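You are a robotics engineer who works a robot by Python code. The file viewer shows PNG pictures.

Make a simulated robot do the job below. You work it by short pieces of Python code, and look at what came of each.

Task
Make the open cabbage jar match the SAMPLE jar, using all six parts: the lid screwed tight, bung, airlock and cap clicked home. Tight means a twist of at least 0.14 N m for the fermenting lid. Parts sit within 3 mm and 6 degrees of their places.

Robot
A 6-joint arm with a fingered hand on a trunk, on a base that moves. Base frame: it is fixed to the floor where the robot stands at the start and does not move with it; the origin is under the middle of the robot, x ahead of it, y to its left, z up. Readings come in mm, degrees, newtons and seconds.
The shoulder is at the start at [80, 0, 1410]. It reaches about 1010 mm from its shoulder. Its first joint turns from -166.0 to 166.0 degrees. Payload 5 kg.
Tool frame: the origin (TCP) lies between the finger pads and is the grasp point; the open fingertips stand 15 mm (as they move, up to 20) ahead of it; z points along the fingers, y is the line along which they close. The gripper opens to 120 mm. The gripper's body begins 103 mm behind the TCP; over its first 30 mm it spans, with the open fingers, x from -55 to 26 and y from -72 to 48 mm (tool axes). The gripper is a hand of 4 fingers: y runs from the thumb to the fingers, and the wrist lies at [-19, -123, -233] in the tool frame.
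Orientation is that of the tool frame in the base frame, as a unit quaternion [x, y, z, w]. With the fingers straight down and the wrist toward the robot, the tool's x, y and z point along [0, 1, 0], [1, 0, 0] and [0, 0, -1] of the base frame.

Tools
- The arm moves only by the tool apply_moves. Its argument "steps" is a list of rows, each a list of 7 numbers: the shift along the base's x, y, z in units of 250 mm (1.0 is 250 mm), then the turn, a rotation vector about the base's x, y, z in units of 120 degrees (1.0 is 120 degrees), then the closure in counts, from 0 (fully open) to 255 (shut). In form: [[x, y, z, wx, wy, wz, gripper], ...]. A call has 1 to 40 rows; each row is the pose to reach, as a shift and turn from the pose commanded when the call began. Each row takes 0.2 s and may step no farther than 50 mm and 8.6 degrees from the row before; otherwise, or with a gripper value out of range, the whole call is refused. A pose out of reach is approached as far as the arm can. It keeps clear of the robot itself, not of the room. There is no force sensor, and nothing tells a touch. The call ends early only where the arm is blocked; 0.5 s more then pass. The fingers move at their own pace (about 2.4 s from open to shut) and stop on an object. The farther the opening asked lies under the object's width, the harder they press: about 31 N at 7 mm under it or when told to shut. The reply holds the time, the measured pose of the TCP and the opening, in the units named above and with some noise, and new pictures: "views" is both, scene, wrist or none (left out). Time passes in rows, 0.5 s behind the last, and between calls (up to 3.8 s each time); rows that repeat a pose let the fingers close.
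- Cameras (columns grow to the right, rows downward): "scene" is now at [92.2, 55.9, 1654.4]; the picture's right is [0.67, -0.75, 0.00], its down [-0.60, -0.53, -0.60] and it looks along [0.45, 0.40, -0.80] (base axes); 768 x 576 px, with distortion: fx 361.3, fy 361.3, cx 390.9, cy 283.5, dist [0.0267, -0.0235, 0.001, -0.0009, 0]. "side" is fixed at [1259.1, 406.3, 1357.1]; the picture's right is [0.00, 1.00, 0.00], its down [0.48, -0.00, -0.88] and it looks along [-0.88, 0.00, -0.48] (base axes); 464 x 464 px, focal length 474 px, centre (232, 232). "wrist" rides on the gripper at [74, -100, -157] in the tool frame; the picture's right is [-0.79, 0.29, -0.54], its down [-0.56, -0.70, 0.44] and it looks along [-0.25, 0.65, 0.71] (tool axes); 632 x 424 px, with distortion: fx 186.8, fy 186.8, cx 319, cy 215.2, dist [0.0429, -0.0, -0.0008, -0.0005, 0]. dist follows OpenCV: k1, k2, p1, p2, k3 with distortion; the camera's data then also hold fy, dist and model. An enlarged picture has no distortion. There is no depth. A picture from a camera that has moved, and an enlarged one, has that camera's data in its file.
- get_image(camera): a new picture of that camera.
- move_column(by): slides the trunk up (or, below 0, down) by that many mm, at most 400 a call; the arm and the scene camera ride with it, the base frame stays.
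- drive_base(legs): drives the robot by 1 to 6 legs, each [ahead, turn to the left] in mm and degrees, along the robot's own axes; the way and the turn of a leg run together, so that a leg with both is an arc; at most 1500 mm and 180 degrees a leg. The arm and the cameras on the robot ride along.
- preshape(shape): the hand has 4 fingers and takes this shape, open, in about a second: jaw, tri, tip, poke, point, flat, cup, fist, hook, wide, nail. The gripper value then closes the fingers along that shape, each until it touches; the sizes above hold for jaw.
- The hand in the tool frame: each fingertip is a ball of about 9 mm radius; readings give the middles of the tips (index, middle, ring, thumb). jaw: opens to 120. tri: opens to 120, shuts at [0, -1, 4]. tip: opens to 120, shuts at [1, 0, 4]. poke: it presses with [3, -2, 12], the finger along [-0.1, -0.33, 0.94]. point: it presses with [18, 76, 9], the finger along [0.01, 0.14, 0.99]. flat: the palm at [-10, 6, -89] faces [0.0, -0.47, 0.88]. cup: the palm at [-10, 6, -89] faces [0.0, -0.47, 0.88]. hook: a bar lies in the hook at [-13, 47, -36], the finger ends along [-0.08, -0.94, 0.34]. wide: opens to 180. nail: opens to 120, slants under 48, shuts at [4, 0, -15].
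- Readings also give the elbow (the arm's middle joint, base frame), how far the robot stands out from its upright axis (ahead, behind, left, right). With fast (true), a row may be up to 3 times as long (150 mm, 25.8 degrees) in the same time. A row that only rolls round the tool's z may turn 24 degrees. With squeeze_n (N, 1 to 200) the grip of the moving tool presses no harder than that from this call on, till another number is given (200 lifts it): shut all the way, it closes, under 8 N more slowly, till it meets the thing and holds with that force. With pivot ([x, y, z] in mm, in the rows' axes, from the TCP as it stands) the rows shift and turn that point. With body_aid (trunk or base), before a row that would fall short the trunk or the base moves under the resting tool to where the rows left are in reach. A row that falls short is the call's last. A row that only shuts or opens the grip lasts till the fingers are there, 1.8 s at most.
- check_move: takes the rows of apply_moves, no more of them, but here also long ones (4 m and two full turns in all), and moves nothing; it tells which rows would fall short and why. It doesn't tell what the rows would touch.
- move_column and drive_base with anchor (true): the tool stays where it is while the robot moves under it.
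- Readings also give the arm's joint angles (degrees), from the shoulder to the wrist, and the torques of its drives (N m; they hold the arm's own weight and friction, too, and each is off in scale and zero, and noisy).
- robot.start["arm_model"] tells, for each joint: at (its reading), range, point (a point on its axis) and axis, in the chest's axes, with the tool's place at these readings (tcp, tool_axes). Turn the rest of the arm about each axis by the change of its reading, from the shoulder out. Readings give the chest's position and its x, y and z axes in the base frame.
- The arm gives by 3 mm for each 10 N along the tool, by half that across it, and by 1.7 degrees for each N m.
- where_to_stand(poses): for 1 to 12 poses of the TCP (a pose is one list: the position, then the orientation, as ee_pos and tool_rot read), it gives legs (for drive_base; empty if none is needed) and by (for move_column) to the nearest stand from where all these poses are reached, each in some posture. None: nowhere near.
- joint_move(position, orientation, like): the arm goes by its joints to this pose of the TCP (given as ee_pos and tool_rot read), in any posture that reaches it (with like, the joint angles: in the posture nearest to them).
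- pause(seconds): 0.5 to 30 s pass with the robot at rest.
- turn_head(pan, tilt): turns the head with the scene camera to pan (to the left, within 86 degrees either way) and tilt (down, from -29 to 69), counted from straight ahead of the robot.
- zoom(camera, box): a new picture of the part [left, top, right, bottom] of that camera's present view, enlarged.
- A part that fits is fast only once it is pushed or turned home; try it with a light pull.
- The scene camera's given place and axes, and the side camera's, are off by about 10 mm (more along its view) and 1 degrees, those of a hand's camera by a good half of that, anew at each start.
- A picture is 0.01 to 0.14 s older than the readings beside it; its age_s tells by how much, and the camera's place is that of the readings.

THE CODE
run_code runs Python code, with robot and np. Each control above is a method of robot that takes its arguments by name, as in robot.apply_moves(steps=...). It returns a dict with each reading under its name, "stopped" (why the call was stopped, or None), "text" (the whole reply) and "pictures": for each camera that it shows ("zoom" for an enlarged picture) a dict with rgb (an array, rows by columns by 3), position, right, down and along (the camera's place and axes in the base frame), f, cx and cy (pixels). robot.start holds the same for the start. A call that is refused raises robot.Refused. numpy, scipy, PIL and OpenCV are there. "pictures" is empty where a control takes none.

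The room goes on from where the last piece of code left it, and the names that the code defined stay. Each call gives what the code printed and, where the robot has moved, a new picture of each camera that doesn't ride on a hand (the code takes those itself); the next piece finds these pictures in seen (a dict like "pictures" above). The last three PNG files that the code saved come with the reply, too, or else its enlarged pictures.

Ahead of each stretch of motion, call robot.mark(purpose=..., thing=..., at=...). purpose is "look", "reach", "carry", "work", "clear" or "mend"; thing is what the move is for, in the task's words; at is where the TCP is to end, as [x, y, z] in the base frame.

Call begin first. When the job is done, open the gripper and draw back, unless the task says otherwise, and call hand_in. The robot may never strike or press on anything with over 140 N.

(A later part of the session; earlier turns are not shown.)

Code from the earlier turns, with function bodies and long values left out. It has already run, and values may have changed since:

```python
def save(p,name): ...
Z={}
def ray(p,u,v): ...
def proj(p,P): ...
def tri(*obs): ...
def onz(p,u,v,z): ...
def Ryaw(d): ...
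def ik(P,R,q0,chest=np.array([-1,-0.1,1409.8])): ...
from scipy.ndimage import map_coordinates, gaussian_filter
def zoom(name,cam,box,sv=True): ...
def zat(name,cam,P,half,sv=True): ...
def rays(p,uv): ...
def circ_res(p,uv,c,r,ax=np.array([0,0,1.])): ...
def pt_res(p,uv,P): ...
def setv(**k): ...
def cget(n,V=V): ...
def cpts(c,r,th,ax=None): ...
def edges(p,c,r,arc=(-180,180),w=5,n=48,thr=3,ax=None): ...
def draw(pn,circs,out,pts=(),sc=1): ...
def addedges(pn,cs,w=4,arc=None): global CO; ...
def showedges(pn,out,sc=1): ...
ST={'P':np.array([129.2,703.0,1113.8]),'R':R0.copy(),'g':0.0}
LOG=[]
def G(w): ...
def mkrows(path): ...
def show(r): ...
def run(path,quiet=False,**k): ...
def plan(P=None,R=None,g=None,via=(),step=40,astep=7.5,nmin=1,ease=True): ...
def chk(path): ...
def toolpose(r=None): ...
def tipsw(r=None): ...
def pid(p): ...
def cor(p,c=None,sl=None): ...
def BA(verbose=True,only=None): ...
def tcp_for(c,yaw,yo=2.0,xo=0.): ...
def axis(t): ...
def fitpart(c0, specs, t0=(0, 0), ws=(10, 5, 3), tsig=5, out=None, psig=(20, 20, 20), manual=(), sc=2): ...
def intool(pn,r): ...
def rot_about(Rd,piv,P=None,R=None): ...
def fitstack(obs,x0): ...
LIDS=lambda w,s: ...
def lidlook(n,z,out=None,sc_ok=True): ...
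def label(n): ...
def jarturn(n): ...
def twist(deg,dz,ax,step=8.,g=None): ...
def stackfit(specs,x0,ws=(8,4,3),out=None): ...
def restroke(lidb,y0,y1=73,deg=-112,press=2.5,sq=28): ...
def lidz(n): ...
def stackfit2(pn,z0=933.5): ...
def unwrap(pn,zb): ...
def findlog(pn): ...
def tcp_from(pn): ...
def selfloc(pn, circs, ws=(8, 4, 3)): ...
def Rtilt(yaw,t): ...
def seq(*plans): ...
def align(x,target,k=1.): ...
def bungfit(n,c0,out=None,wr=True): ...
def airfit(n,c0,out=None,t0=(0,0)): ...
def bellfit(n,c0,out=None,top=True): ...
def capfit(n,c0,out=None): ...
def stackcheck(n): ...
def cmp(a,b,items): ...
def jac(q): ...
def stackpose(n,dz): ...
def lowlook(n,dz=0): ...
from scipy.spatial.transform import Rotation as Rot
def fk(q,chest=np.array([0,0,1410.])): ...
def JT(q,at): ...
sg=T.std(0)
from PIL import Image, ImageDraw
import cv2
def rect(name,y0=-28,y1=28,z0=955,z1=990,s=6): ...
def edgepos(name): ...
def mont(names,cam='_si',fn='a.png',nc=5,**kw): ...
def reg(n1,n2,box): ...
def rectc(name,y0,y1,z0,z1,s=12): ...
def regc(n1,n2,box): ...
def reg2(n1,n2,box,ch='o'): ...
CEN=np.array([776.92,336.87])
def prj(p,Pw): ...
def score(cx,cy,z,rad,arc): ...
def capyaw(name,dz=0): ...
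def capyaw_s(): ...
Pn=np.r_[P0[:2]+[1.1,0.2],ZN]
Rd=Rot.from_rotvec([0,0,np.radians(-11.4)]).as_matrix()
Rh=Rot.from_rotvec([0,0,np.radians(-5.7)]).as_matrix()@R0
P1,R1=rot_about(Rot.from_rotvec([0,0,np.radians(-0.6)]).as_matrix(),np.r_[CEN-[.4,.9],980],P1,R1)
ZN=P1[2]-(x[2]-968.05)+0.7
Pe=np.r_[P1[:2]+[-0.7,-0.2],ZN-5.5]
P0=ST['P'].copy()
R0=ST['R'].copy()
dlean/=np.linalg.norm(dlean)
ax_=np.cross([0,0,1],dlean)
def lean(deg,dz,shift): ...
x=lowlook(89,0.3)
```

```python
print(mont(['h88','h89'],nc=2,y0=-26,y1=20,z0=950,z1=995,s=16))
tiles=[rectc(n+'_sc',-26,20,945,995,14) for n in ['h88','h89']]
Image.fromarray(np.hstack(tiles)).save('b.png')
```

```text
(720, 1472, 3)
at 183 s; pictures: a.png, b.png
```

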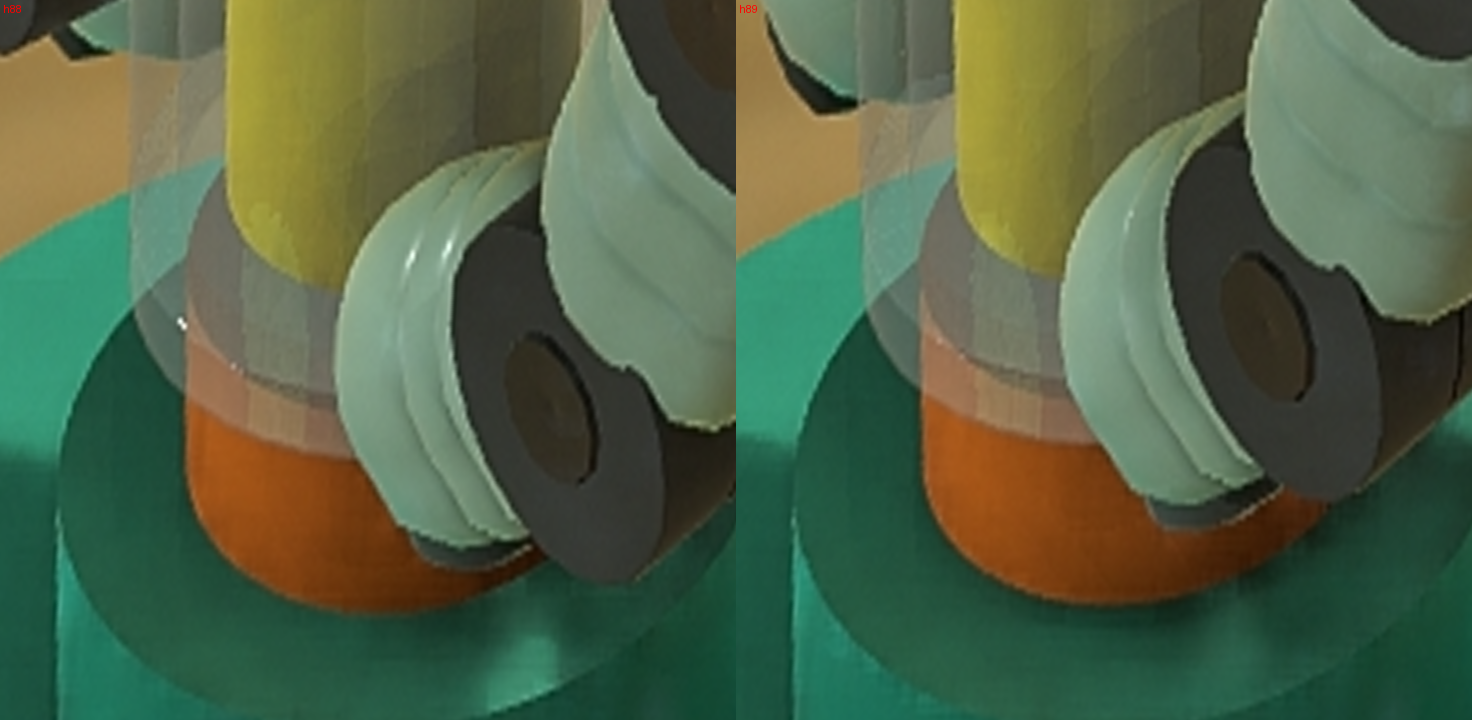

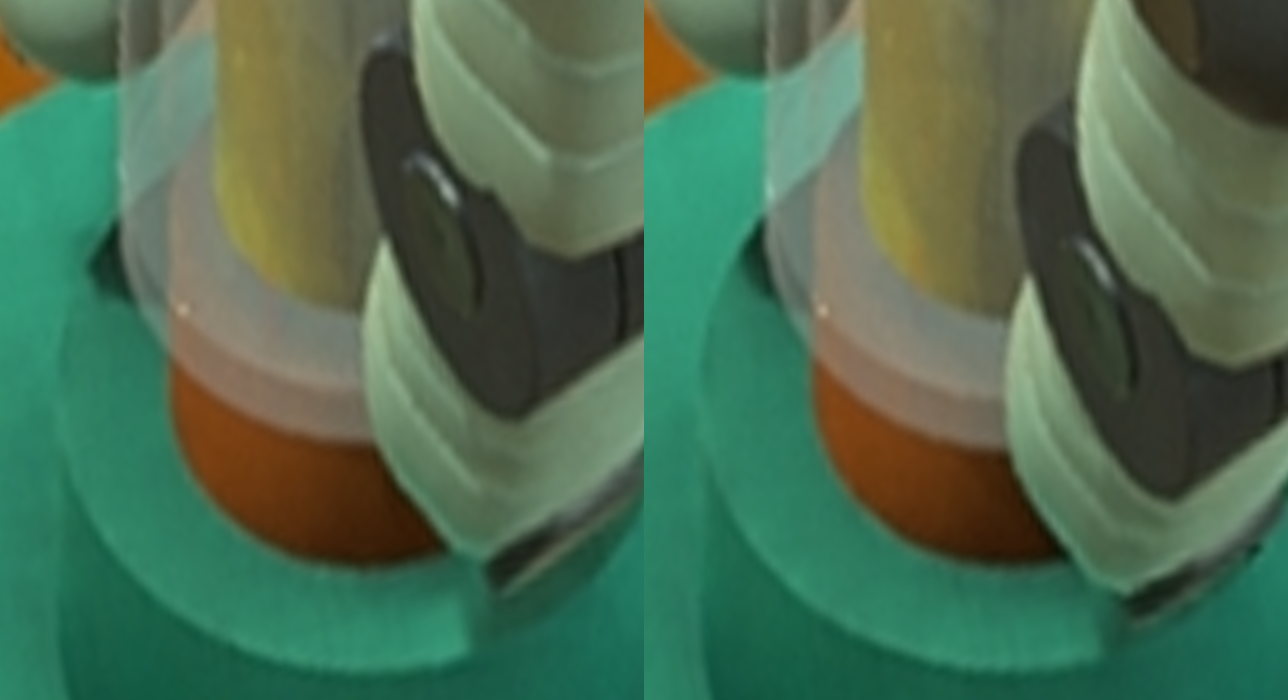

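```python
def lean2(deg,dz,shift,tw):
    Rd=Rot.from_rotvec(ax_*np.radians(deg)).as_matrix()
    piv=P0+R0@np.array([0,0,4.])
    P,R=rot_about(Rd,piv,P0,R0)
    P=P+[0.3,0.15,dz]+dlean*shift
    P,R=rot_about(Rot.from_rotvec([0,0,np.radians(tw)]).as_matrix(),np.r_[CEN-[.4,.9],980],P,R)
    return (P,R,255)
end=lean2(0,11.5,0,0)
robot.mark(purpose='mend',thing='airlock',at=end[0].round(1).tolist())
r=run([lean2(7.5,-11,0.6,0),lean2(9,-13,0.8,0),lean2(9,-13,0.8,-5),lean2(9,-13,0.8,-10),lean2(9,-13,0.8,-10),lean2(8,-5,0.6,-7),lean2(6,1,0.4,-4),lean2(3.5,5,0.2,-2),lean2(1,8.5,0,0),end])
x=lowlook(90,6)
print(x, x[:2]-CEN)
```

```text
t 185.6 stop None pos [776.7, 336.8, 999.8] err [1.0, 0.3, 0.1] rerr [0.3, 0.08, 0.06] w 20.8
  tips [[11.4, 20.0, 5.7], [-12.7, 22.1, 5.9], [-33.1, -5.2, -78.5], [-3.0, -22.1, 3.2]] q [-19.8, 48.5, 0.0, 58.3, 18.4, -73.1, -27.9] tq [-0.7, 34.84, 2.16, 8.86, 0.41, 1.63, 0.14]
slack [-0.76, -0.2, 0.09, 0.02, -0.1, 0.02] rms [0.04, 0.18, 0.07] tcp [776.45, 337.18, 998.98] -cmd [0.76, 0.71, -0.76]
part [777.27, 336.3, 974.64, 3.07, 0.95] sd [0.09, 0.15, 0.06, 0.13, 0.19] rms [('h90_si', 0.06), ('h90_sc', 0.12), ('w90', 0.08), ('h90_si', 0.2), ('h90_sc', 0.1), ('w90', 0.11), ('h90_sc', 0.2), ('w90', 0.05), ('w90', 0.23), ('h90_sc', 0.62)]
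h90_si [('boss', [777.06, 336.96, 968.07]), ('bung', [778.19, 336.86, 974.6]), ('air', [779.08, 337.34, 986.99])]
[777.27 336.3  974.64   3.07   0.95] [ 0.35 -0.57]
at 186 s; pictures: scene, side, w90.png, h90_si.png, h90_sc.png
```

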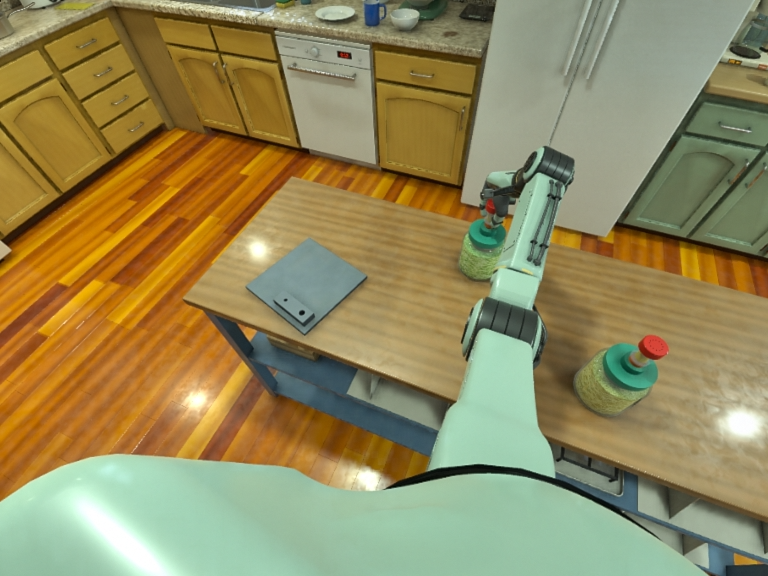

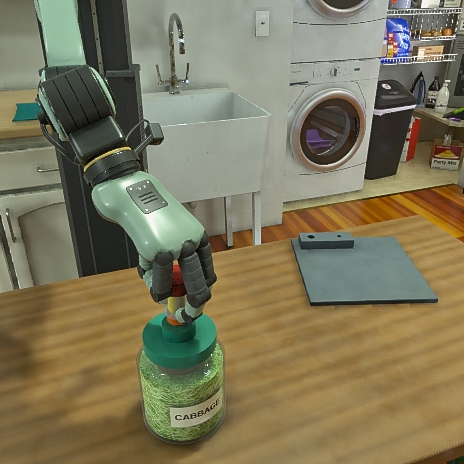

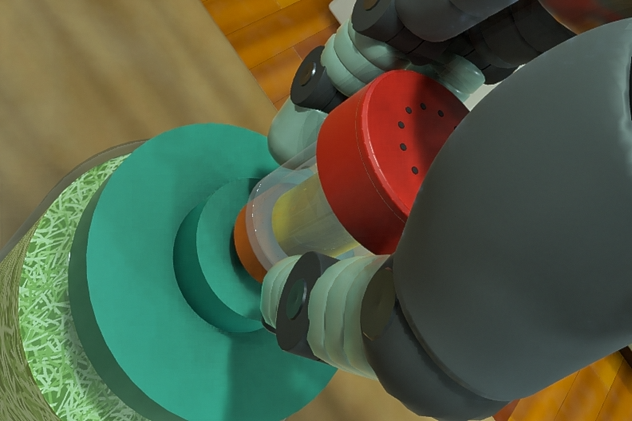

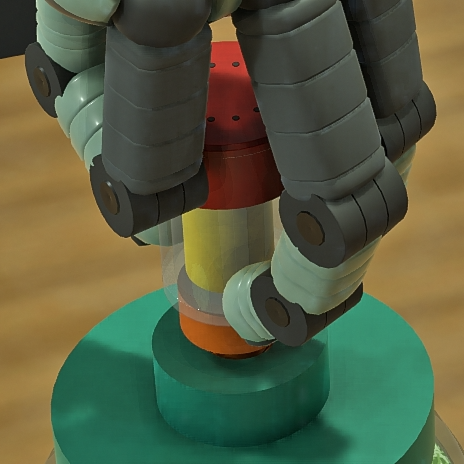

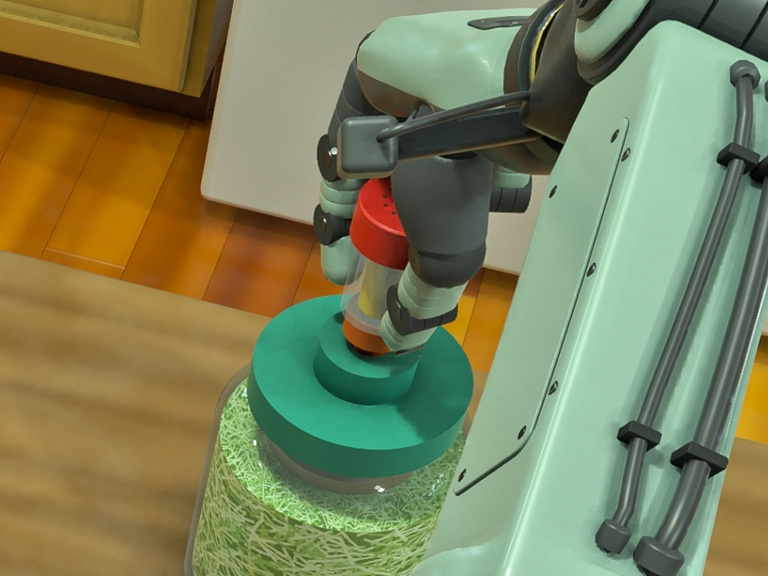

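```python
zat('rk_sc','scene',np.array([306,615,836.]),75,False); zat('rk_si','side',np.array([306,615,836.]),75,False)
Image.fromarray(Z['rk_sc']['rgb']).save('a.png'); Image.fromarray(Z['rk_si']['rgb']).resize((928,928),Image.BICUBIC).save('b.png')
def top(name,c,z,h,s):
    p=cor(Z[name]); xs=np.arange(-h,h,1/s); X,Y=np.meshgrid(xs,xs)
    uv=prj(p,np.stack([c[0]-Y,c[1]-X,np.full(X.shape,z)],-1).reshape(-1,3))
    return cv2.remap(np.ascontiguousarray(p['rgb']),uv[:,0].reshape(X.shape).astype('f4'),uv[:,1].reshape(X.shape).astype('f4'),cv2.INTER_CUBIC)
Image.fromarray(np.hstack([top('rk_sc',(308.4,581.2),836,25,12),top('rk_si',(308.4,581.2),836,25,12),top('w31',(308.4,581.2),836,25,12)])).save('c.png')
```

```text
at 186 s; pictures: a.png, b.png, c.png
```

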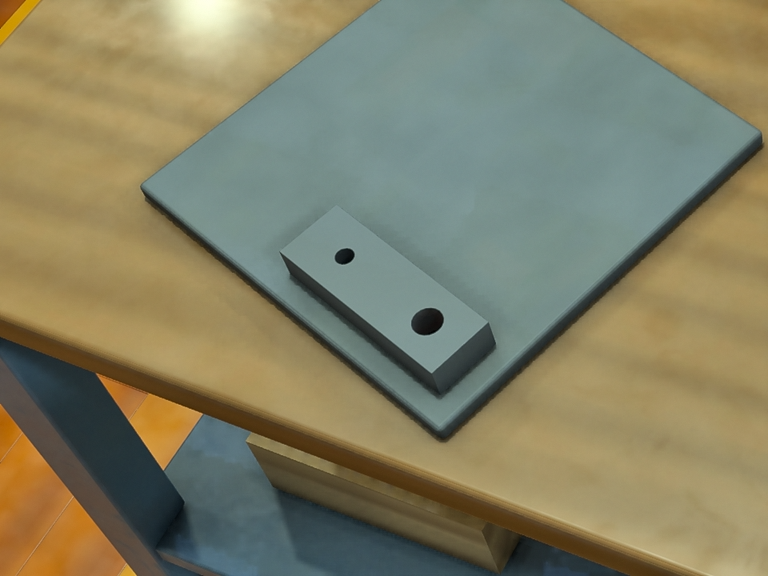

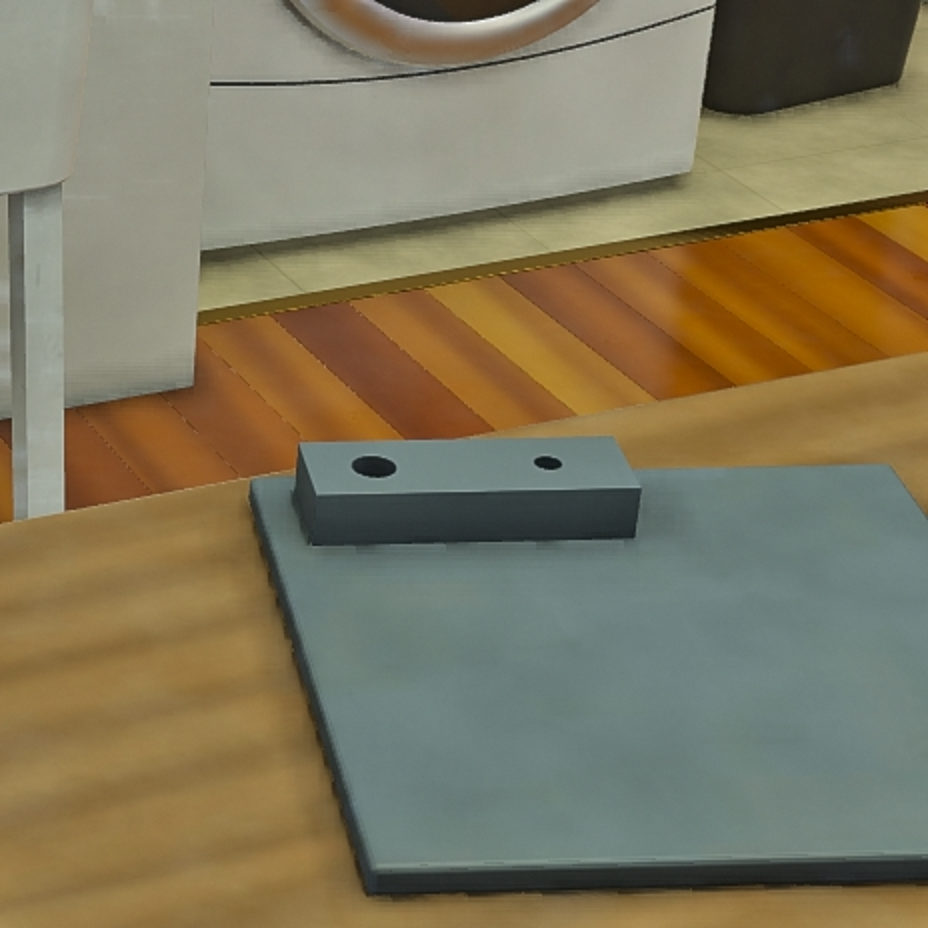

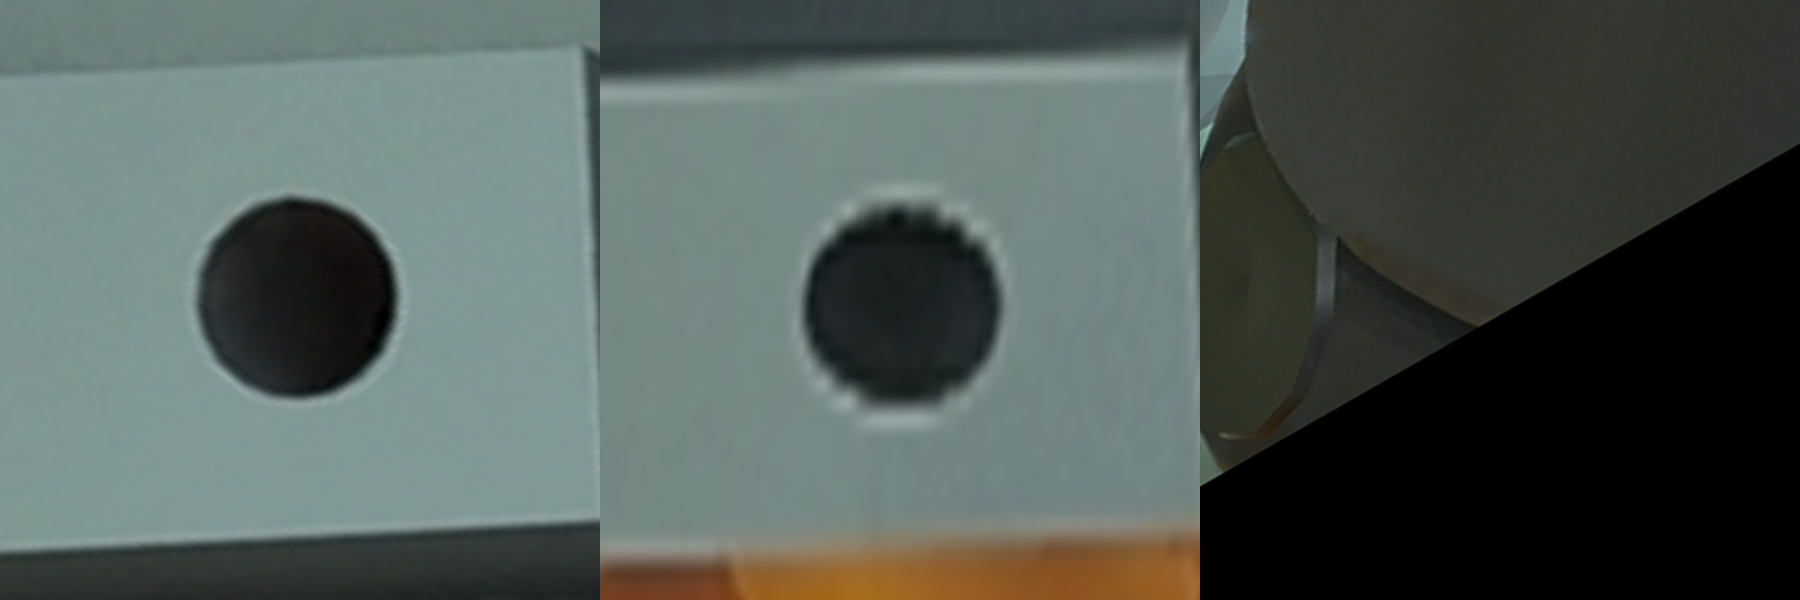

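```python
RH=np.array([308.4,581.2,836.0])
x0=np.array([777.5,336.45,974.64,3.07,0.95])
Pa,Ra=align(x0,[x0[0],x0[1],x0[2]])
Rz=Rot.from_rotvec([0,0,np.radians(-44.6)]).as_matrix()
b0=x0[:3]-np.array([0.45,0.7,-0.9])          # bung bottom in commanded coordinates
tgt=RH+[0,0,15]-np.array([0.3,0.6,-0.9])
Pr=tgt+Rz@(Pa-b0); Rr=Rz@Ra
print(Pr,Rr)
P0=ST['P'].copy()
robot.mark(purpose='mend',thing='airlock',at=Pr.round(1).tolist())
first=[(P0+[0,0,7],ST['R'],255),(P0+[0,0,22],ST['R'],255)]
# smooth arc from there
from scipy.spatial.transform import Slerp
sl=Slerp([0,1],Rot.from_matrix([ST['R'],Rr]))
C=[P0+[0,0,22],P0+[-30,16,75],Pr+[50,-25,150],Pr+[0,0,12]]
def bez(C,t): 
    C=np.array(C); return (1-t)**3*C[0]+3*(1-t)**2*t*C[1]+3*(1-t)*t*t*C[2]+t**3*C[3]
N=19
ts=np.linspace(0,1,N+1)[1:]
path=first+[(bez(C,t),sl([min(1,max(0,(3*t*t-2*t**3)))]).as_matrix()[0],255) for t in ts]+[(Pr+[0,0,3],Rr,255),(Pr,Rr,255)]
print(max(np.linalg.norm(path[i+1][0]-path[i][0]) for i in range(len(path)-1)))
print([np.round(p_[0]) for p_ in path[2:9]])
print(chk(path))
```

```text
[306.39 582.72 875.96] [[-0.06  1.    0.07]
 [ 1.    0.06 -0.01]
 [-0.02  0.07 -1.  ]]
39.09966865378358
[array([ 768.,  341., 1029.]), array([ 755.,  347., 1035.]), array([ 737.,  357., 1039.]), array([ 715.,  368., 1042.]), array([ 690.,  382., 1043.]), array([ 662.,  397., 1042.]), array([ 631.,  413., 1040.])]
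every row is in reach
fingertips at the last pose, as now bent (base frame): [[326.0, 596.0, 872.0], [330.0, 573.0, 872.0], [298.0, 551.0, 954.0], [285.0, 579.0, 871.0]]
None
at 186 s; pictures: scene, side
```

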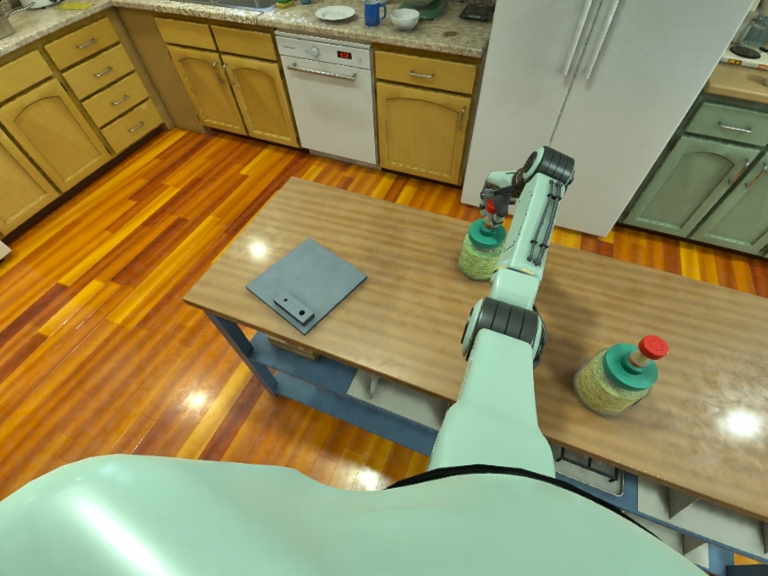

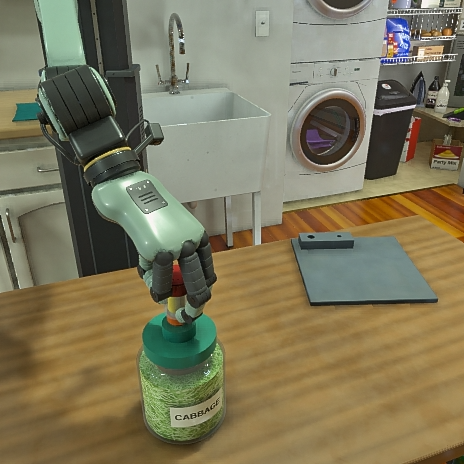

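```python
r=run(path)
def racklook(n,dz,sv=True):
    c=RH+[0,0,dz+20]
    zat(f'r{n}_sc','scene',c,62,False); zat(f'r{n}_si','side',c,62,False)
    if sv:
        Image.fromarray(Z[f'r{n}_sc']['rgb']).save('a.png'); Image.fromarray(Z[f'r{n}_si']['rgb']).resize((800,800),Image.BICUBIC).save('b.png')
racklook(91,15)
zat('w91','wrist',RH+[0,0,30],85,False); Image.fromarray(Z['w91']['rgb']).save('c.png')
```

```text
t 190.5 stop None pos [308.0, 582.9, 876.7] err [1.6, 0.2, 0.7] rerr [-0.05, 0.32, 0.06] w 21.1
  tips [[12.0, 18.7, 5.0], [-12.7, 22.1, 5.9], [-33.1, -5.2, -78.5], [-3.6, -22.1, 3.1]] q [-80.7, 28.3, 0.0, 73.6, -39.5, -91.7, 72.1] tq [-0.82, 27.28, 2.12, 7.69, -1.72, 0.95, 0.15]
at 191 s; pictures: scene, side, a.png, b.png, c.png
```

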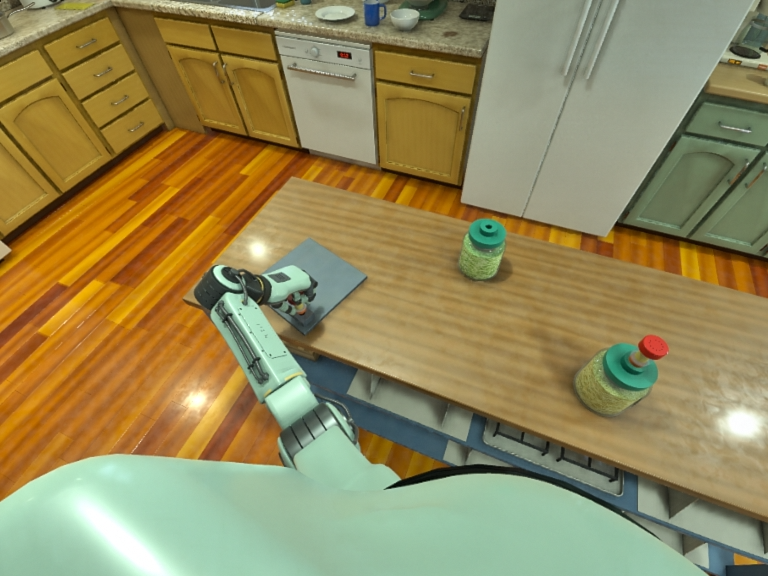

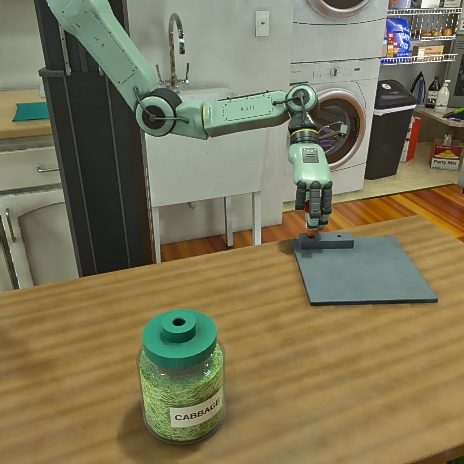

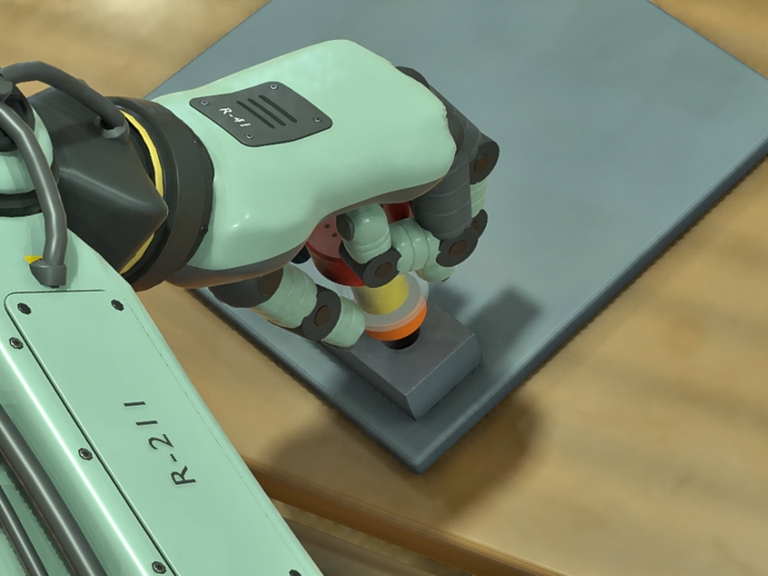

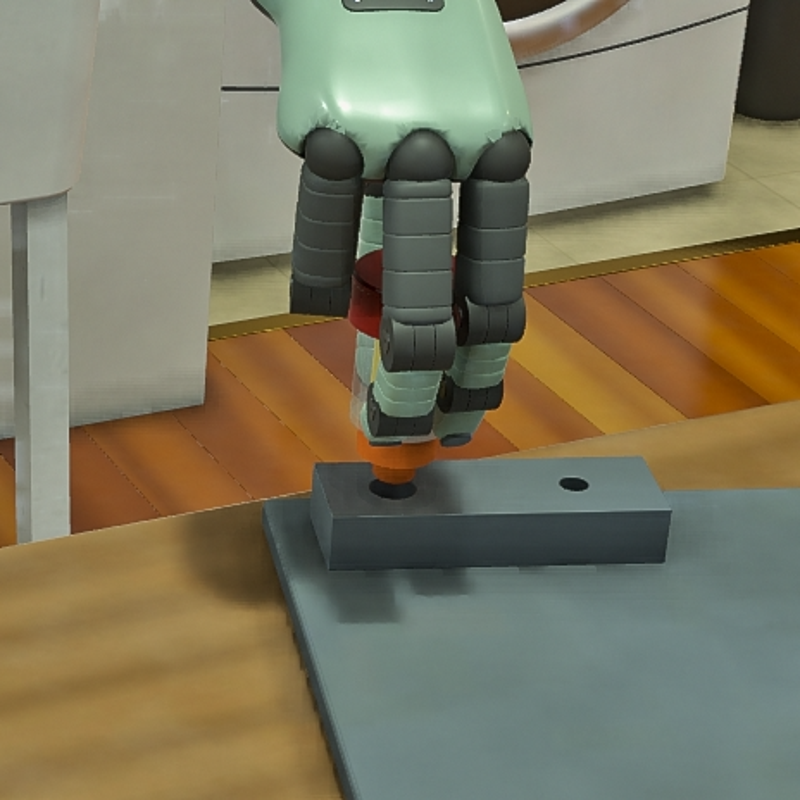

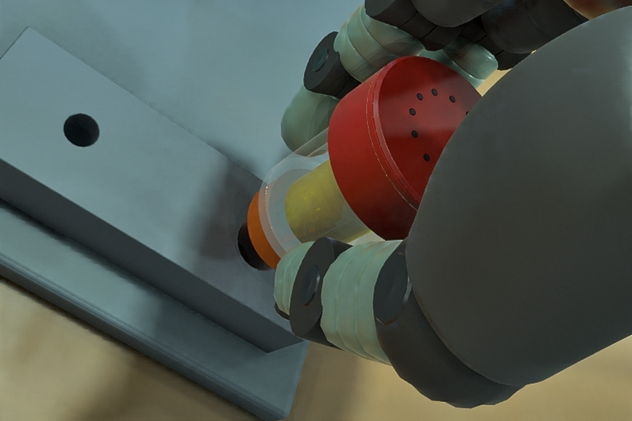

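```python
from scipy.optimize import minimize
_IM={}
def cscore(name,c,rad,arc,dr=.3):
    p=cor(Z[name])
    if name not in _IM: _IM[name]=gaussian_filter(p['rgb'].astype(float),(1,1,0))
    img=_IM[name]
    d=np.array(p['position'])-c; az=np.degrees(np.arctan2(d[1],d[0]))
    th=np.radians(az+np.linspace(arc[0],arc[1],50)); u=np.c_[np.cos(th),np.sin(th),np.zeros(50)]
    a=prj(p,c+(rad-dr)*u); b=prj(p,c+(rad+dr)*u)
    dd=np.stack([map_coordinates(img[...,k],[a[:,1],a[:,0]],order=1)-map_coordinates(img[...,k],[b[:,1],b[:,0]],order=1) for k in range(3)],-1)
    return np.linalg.norm(dd,axis=1).clip(0,60).mean()
def cfit(specs,c0,fixz=False,rng=2.5):
    f=lambda c:-sum(cscore(n,np.array(c),rad,arc) for n,rad,arc in specs)
    g1=np.arange(-rng,rng+.1,.625)
    cand=sorted((f(c0+[a,b,z]),a,b,z) for a in g1 for b in g1 for z in ([0] if fixz else g1))[:3]
    best=None
    for _,a,b,z in cand:
        s0=c0+[a,b,z]
        if fixz: s=minimize(lambda v:f(np.r_[v,c0[2]]),s0[:2],method='Nelder-Mead',options=dict(initial_simplex=s0[:2]+np.array([[0,0],[.3,0],[0,.3]]),xatol=.01)); v=np.r_[s.x,c0[2]]
        else: s=minimize(f,s0,method='Nelder-Mead',options=dict(initial_simplex=s0+np.vstack([np.zeros(3),.3*np.eye(3)]),xatol=.01)); v=s.x
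        if best is None or s.fun<best[0]: best=(s.fun,v)
    return best[1]
def overlay(name,circs,fn,sc=2,crop=None):
    p=cor(Z[name]); im=Image.fromarray(p['rgb']); im=im.resize((im.width*sc,im.height*sc),Image.BICUBIC); D=ImageDraw.Draw(im)
    for c,rad in circs:
        th=np.radians(np.arange(0,360,8)); uv=prj(p,c+rad*np.c_[np.cos(th),np.sin(th),0*th])*sc+(sc-1)/2
        for u,v in uv: D.ellipse([u-1,v-1,u+1,v+1],fill=(0,255,255))
    u,v=prj(p,circs[0][0]+[0,0,20])[0]*sc; h=crop or 280
    im=im.crop((int(u-h),int(v-h),int(u+h),int(v+h)))
    if fn: im.save(fn)
    return np.array(im)
def rackfit(n,dz):
    sc,si=f'r{n}_sc',f'r{n}_si'
    b=cfit([(sc,14.02,(-30,85)),(si,14.02,(-85,-35)),(si,14.02,(35,85))],RH+[0,0,dz])
    return b
h=cfit([('rk_sc',8.35,(-180,180)),('rk_si',8.35,(-180,180))],RH.copy(),rng=1.3)
h2=cfit([('r91_sc',8.35,(-70,70)),('r91_si',8.35,(-90,90))],RH.copy(),rng=1.3)
b=rackfit(91,15)
cp=cfit([('r91_sc',21.4,(-70,-10)),('r91_si',21.4,(-85,-25))],b+[0,0,51.3],fixz=True,rng=3.8)
print(h,h2,b,cp,np.degrees((cp-b)[:2]/51.3))
Image.fromarray(np.hstack([overlay(k,[(b,14.02),(h2,8.35),(cp,21.4)],None,sc=3) for k in ['r91_sc','r91_si']])).save('a.png')
```

```text
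[308.75 580.95 836.57] [308.44 581.16 836.3 ] [308.84 581.32 851.72] [308.5  582.66 903.02] [-0.37  1.49]
at 191 s; pictures: a.png
```

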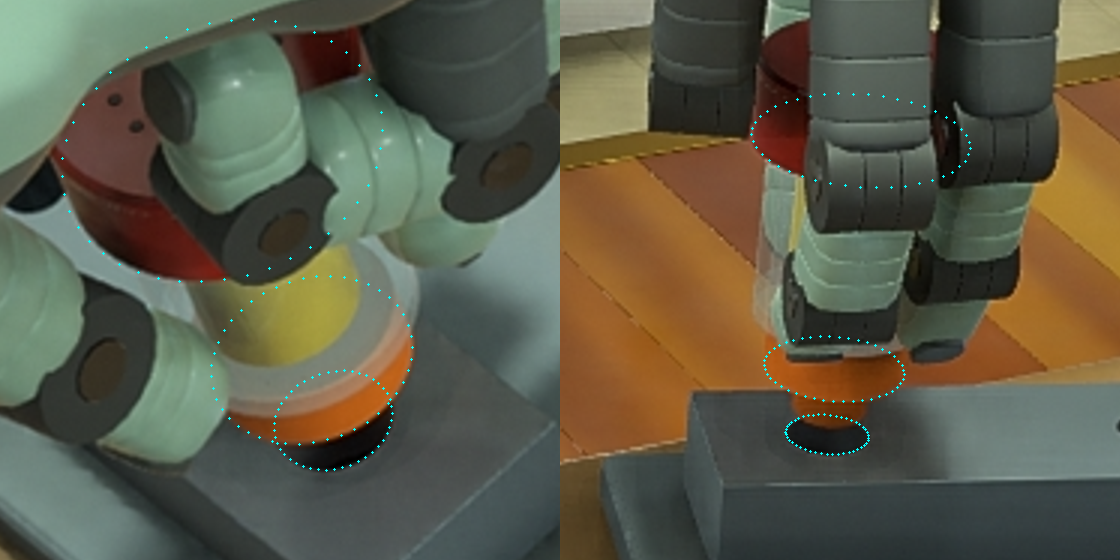

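```python
RH=np.array([308.45,581.15,836.2])
free_rack=np.array(LOG[-1][2]['joint torques'])
Ps,Rs=align(np.r_[b,-0.37,1.49],RH)
def drag(shift,ln,dz):
    piv=Ps+Rs@np.array([0,0,4.])
    P,R=rot_about(Rot.from_rotvec([0,np.radians(ln),0]).as_matrix(),piv,Ps,Rs)
    return (P+[-shift,0,dz],R,255)
end=drag(4.2,4.5,-0.5)
robot.mark(purpose='mend',thing='airlock',at=end[0].round(1).tolist())
r=run([drag(0,0,12),drag(0,0,7),drag(0,0,2),drag(1,0.5,-1),drag(2.6,2.5,-1),end])
def frc(r,t0):
    A=JT(r['joint angles'],np.array(r['ee_pos'])+[0,0,-30])[[0,1,3,4,5,6]][:,:3]/sg[[0,1,3,4,5,6],None]
    return -np.linalg.lstsq(A,(np.array(r['joint torques'])-t0)[[0,1,3,4,5,6]]/sg[[0,1,3,4,5,6]],rcond=None)[0]
print('force on hand',frc(r,free_rack))
def rackall(n,dz):
    racklook(n,dz,False); sc,si=f'r{n}_sc',f'r{n}_si'
    b=rackfit(n,dz)
    cp=cfit([(sc,21.4,(-70,-10)),(si,21.4,(-85,-25))],b+[0,0,51.3],fixz=True,rng=5)
    print('bung',b,b-RH,'tilt',np.degrees((cp-b)[:2]/51.3))
    Image.fromarray(np.hstack([overlay(k,[(b,14.02),(cp,21.4)],None,sc=3,crop=400) for k in [sc,si]])).save('a.png')
    zat(f'w{n}','wrist',RH+[0,0,25],85,False); Image.fromarray(Z[f'w{n}']['rgb']).save('c.png')
    return b,cp
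b,cp=rackall(92,0)
print('small hole',cfit([('r92_si',5.4,(-180,180))],np.array([305.0,646.1,836.2]),fixz=True),cfit([('r91_si',5.4,(-180,180))],np.array([305.0,646.1,836.2]),fixz=True))
```

```text
t 192.2 stop None pos [305.0, 581.7, 860.7] err [2.7, -0.2, 0.7] rerr [0.04, -0.21, -0.19] w 21.7
  tips [[12.9, 18.8, 4.5], [-10.6, 22.0, 4.2], [-33.1, -5.2, -78.5], [-3.4, -22.1, 3.7]] q [-79.2, 27.4, 0.0, 73.9, -34.9, -90.4, 72.6] tq [-2.71, 24.62, 2.17, 6.47, -0.56, 0.65, 0.1]
force on hand [ 3.12 -0.16  3.17]
bung [304.79 579.79 836.94] [-3.66 -1.36  0.74] tilt [2.63 0.14]
small hole [302.29 645.16 836.2 ] [305.09 645.96 836.2 ]
at 192 s; pictures: scene, side, a.png, c.png
```

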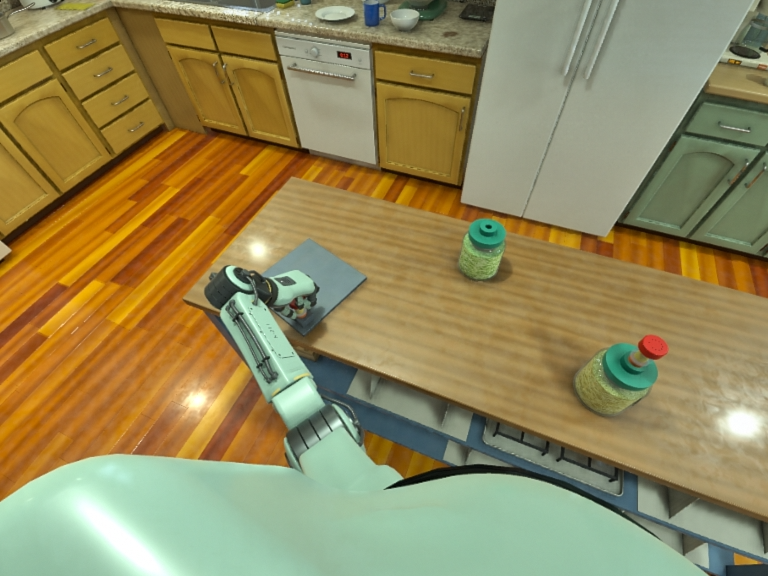

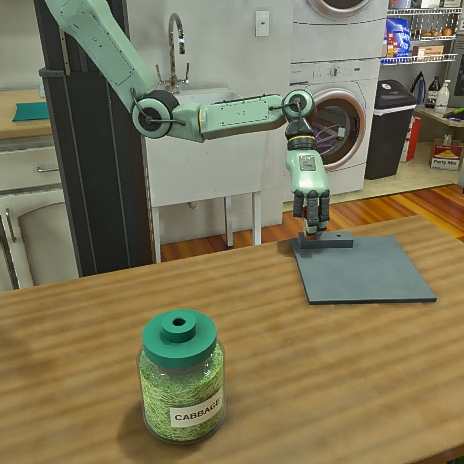

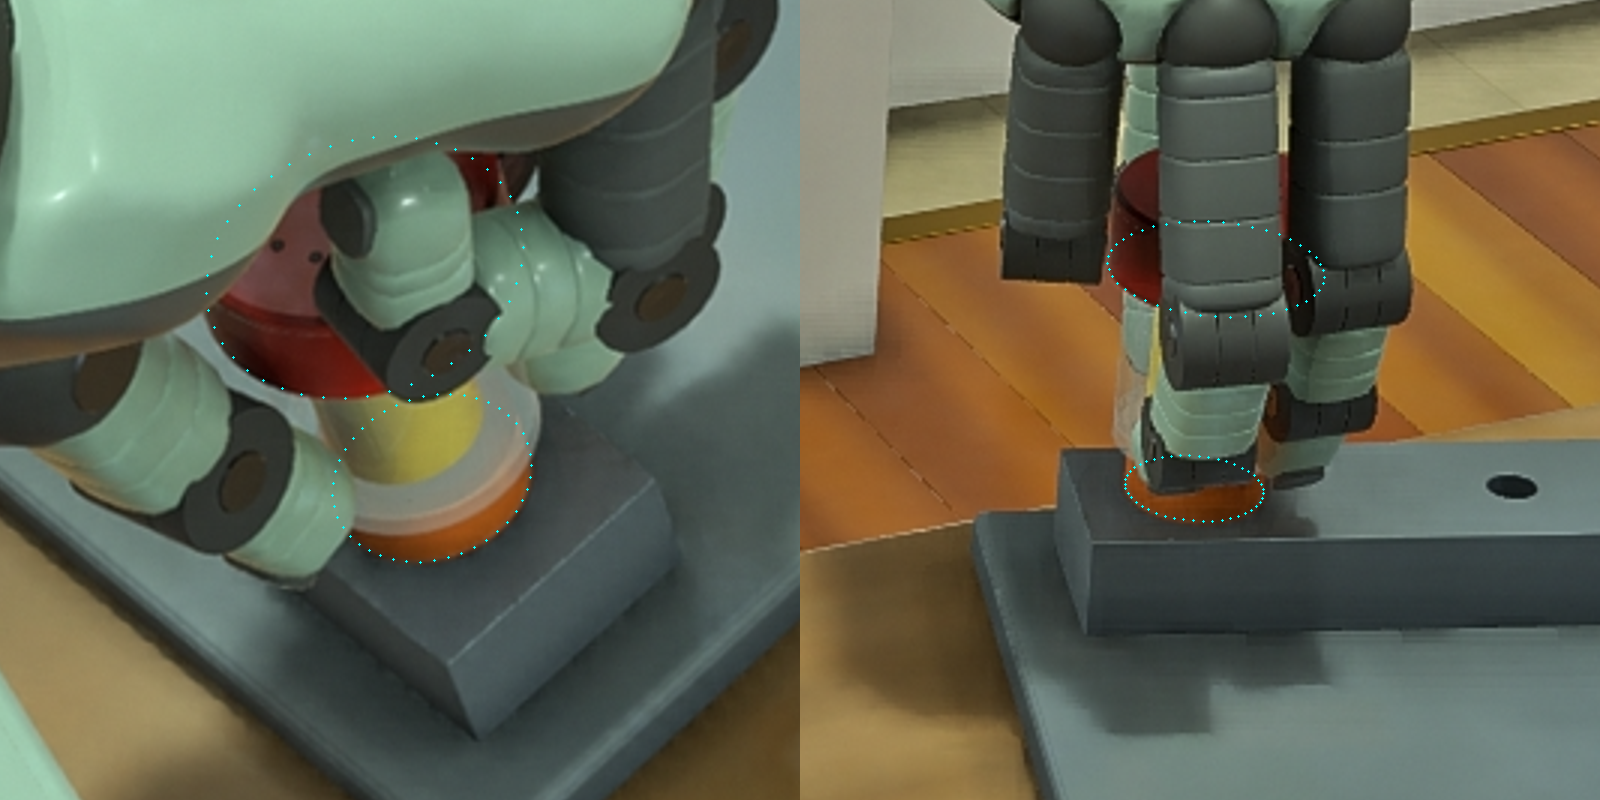

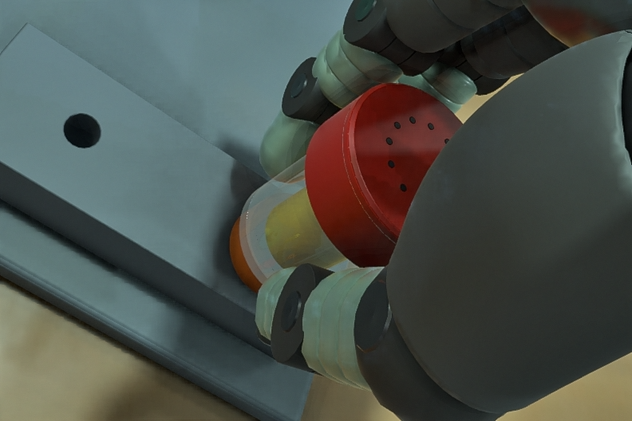

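```python
Rz=Rot.from_rotvec([0,0,np.radians(26)]).as_matrix()
b0=RH-np.array([0.5,0.3,-0.5])
SP=np.array([385.,585.,824.1])       # collar bottom when the stem's tip stands on the tray
tgt=SP+[0,0,4]-np.array([0.5,0.3,-0.5])
Pt=tgt+Rz@(Ps-b0); Rt=Rz@Rs
sl=Slerp([0,1],Rot.from_matrix([Rs,Rt]))
A=drag(3.0,0.5,2); B_=drag(3.0,0,10); C_=drag(3.0,0,18)
C=[C_[0],C_[0]+[10,0,12],Pt+[-5,0,42],Pt+[0,0,8]]
path=[A,B_,C_]+[(bez(C,t),sl([3*t*t-2*t**3]).as_matrix()[0],255) for t in np.linspace(0,1,8)[1:]]+[(Pt,Rt,255)]
print([np.round(p_[0]) for p_ in path])
chk(path)
robot.mark(purpose='mend',thing='bung',at=Pt.round(1).tolist())
r=run(path)
def tlook(n,c):
    zat(f'r{n}_sc','scene',c+[0,0,20],62,False); zat(f'r{n}_si','side',c+[0,0,20],62,False); zat(f'w{n}','wrist',c+[0,0,20],85,False)
    Image.fromarray(Z[f'r{n}_sc']['rgb']).save('a.png'); Image.fromarray(Z[f'r{n}_si']['rgb']).resize((800,800),Image.BICUBIC).save('b.png'); Image.fromarray(Z[f'w{n}']['rgb']).save('c.png')
tlook(93,SP)
```

```text
[array([303., 582., 862.]), array([303., 582., 870.]), array([303., 582., 878.]), array([310., 582., 883.]), array([322., 582., 886.]), array([337., 583., 887.]), array([352., 584., 886.]), array([366., 584., 881.]), array([377., 585., 873.]), array([382., 585., 860.]), array([382., 585., 852.])]
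every row is in reach
fingertips at the last pose, as now bent (base frame): [[393.0, 606.0, 848.0], [408.0, 586.0, 849.0], [391.0, 551.0, 929.0], [365.0, 572.0, 848.0]]
t 194.9 stop None pos [383.4, 585.5, 852.1] err [1.0, 0.6, -0.3] rerr [-0.01, 0.18, -0.2] w 21.7
  tips [[11.0, 20.1, 5.4], [-11.4, 23.2, 5.2], [-33.1, -5.2, -78.5], [-3.4, -22.1, 3.7]] q [-68.7, 23.0, 0.0, 77.9, -25.8, -69.4, 42.0] tq [-1.58, 25.7, 2.31, 8.78, -1.27, 1.59, 0.24]
at 195 s; pictures: scene, side, a.png, b.png, c.png
```

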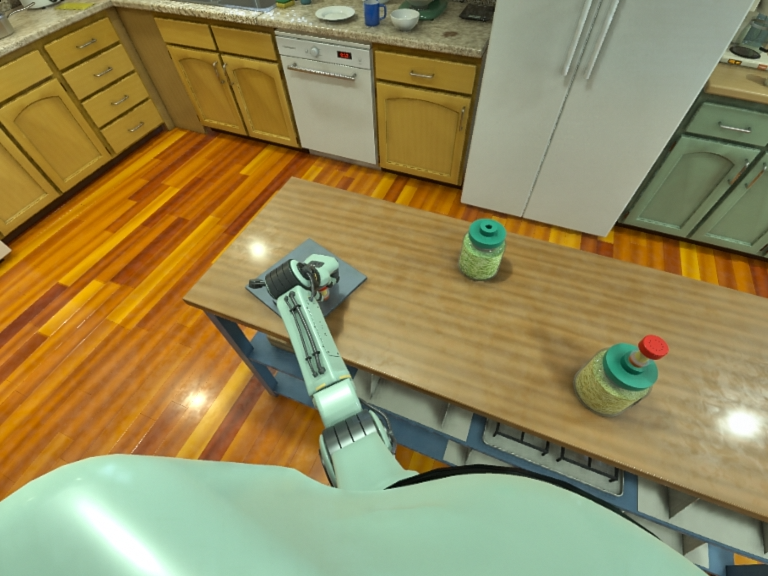

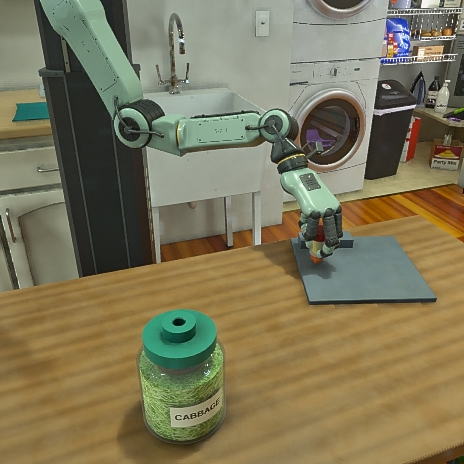

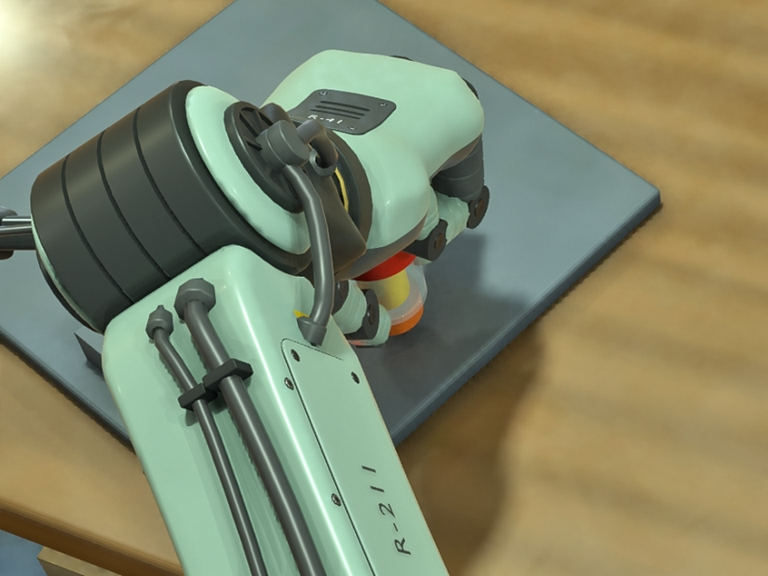

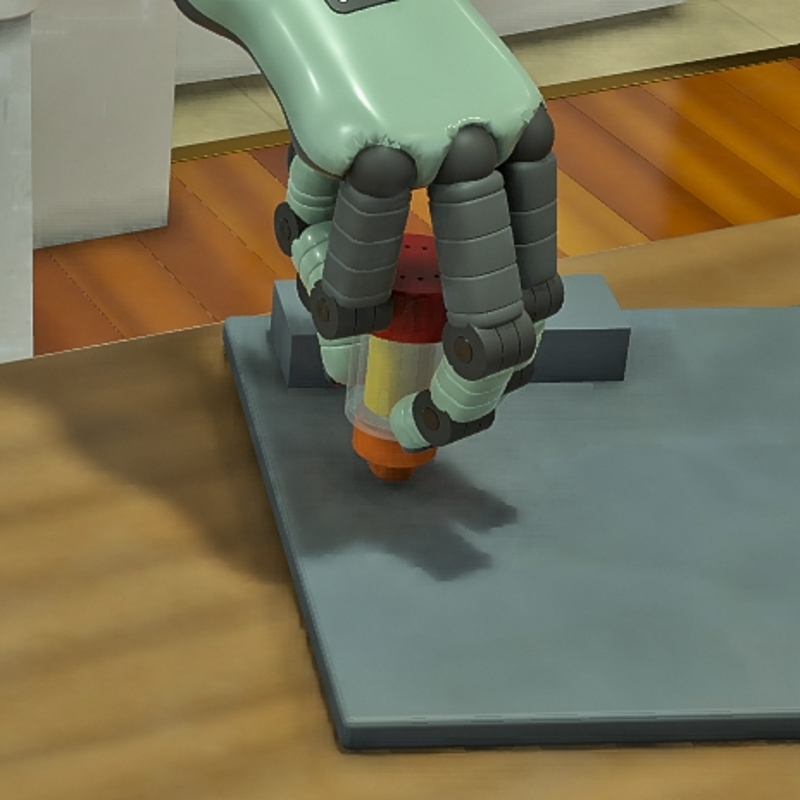

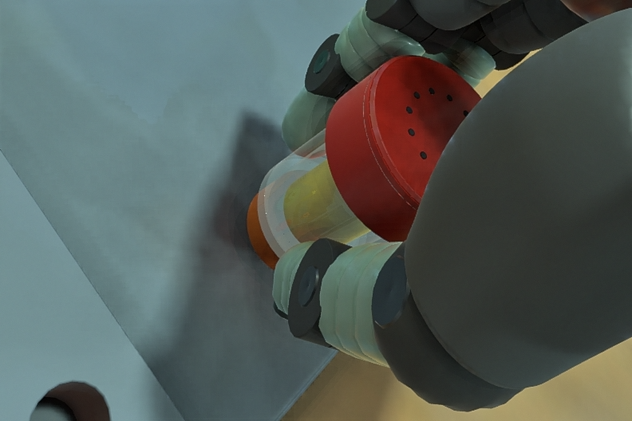

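```python
def fit2(n,c0,barcs,carcs,rng=2.5):
    sc,si,w=f'r{n}_sc',f'r{n}_si',f'w{n}'
    nm={'sc':sc,'si':si,'w':w}
    b=cfit([(nm[k],14.02,a) for k,a in barcs],c0,rng=rng)
    cp=cfit([(nm[k],21.4,a) for k,a in carcs],b+[0,0,51.3],fixz=True,rng=5)
    print('bung',b,'tilt',np.degrees((cp-b)[:2]/51.3))
    Image.fromarray(np.hstack([overlay(k,[(b,14.02),(cp,21.4)],None,sc=3,crop=330) for k in [sc,si]])).save('a.png')
    return b,cp
b,cp=fit2(93,SP+[0,0,4],[('sc',(10,85)),('si',(-85,-30)),('si',(35,75))],[('sc',(-10,50)),('si',(-30,25))])
print(Rot.from_matrix(ST['R']@Rtilt(30,2).T).as_rotvec()*180/np.pi, Rtilt(30,2))
```

```text
bung [385.69 584.43 827.33] tilt [0.31 0.44]
[  0.31  -0.4  -48.61] [[-0.98  0.21  0.  ]
 [ 0.21  0.98  0.05]
 [ 0.01  0.05 -1.  ]]
at 195 s; pictures: a.png
```

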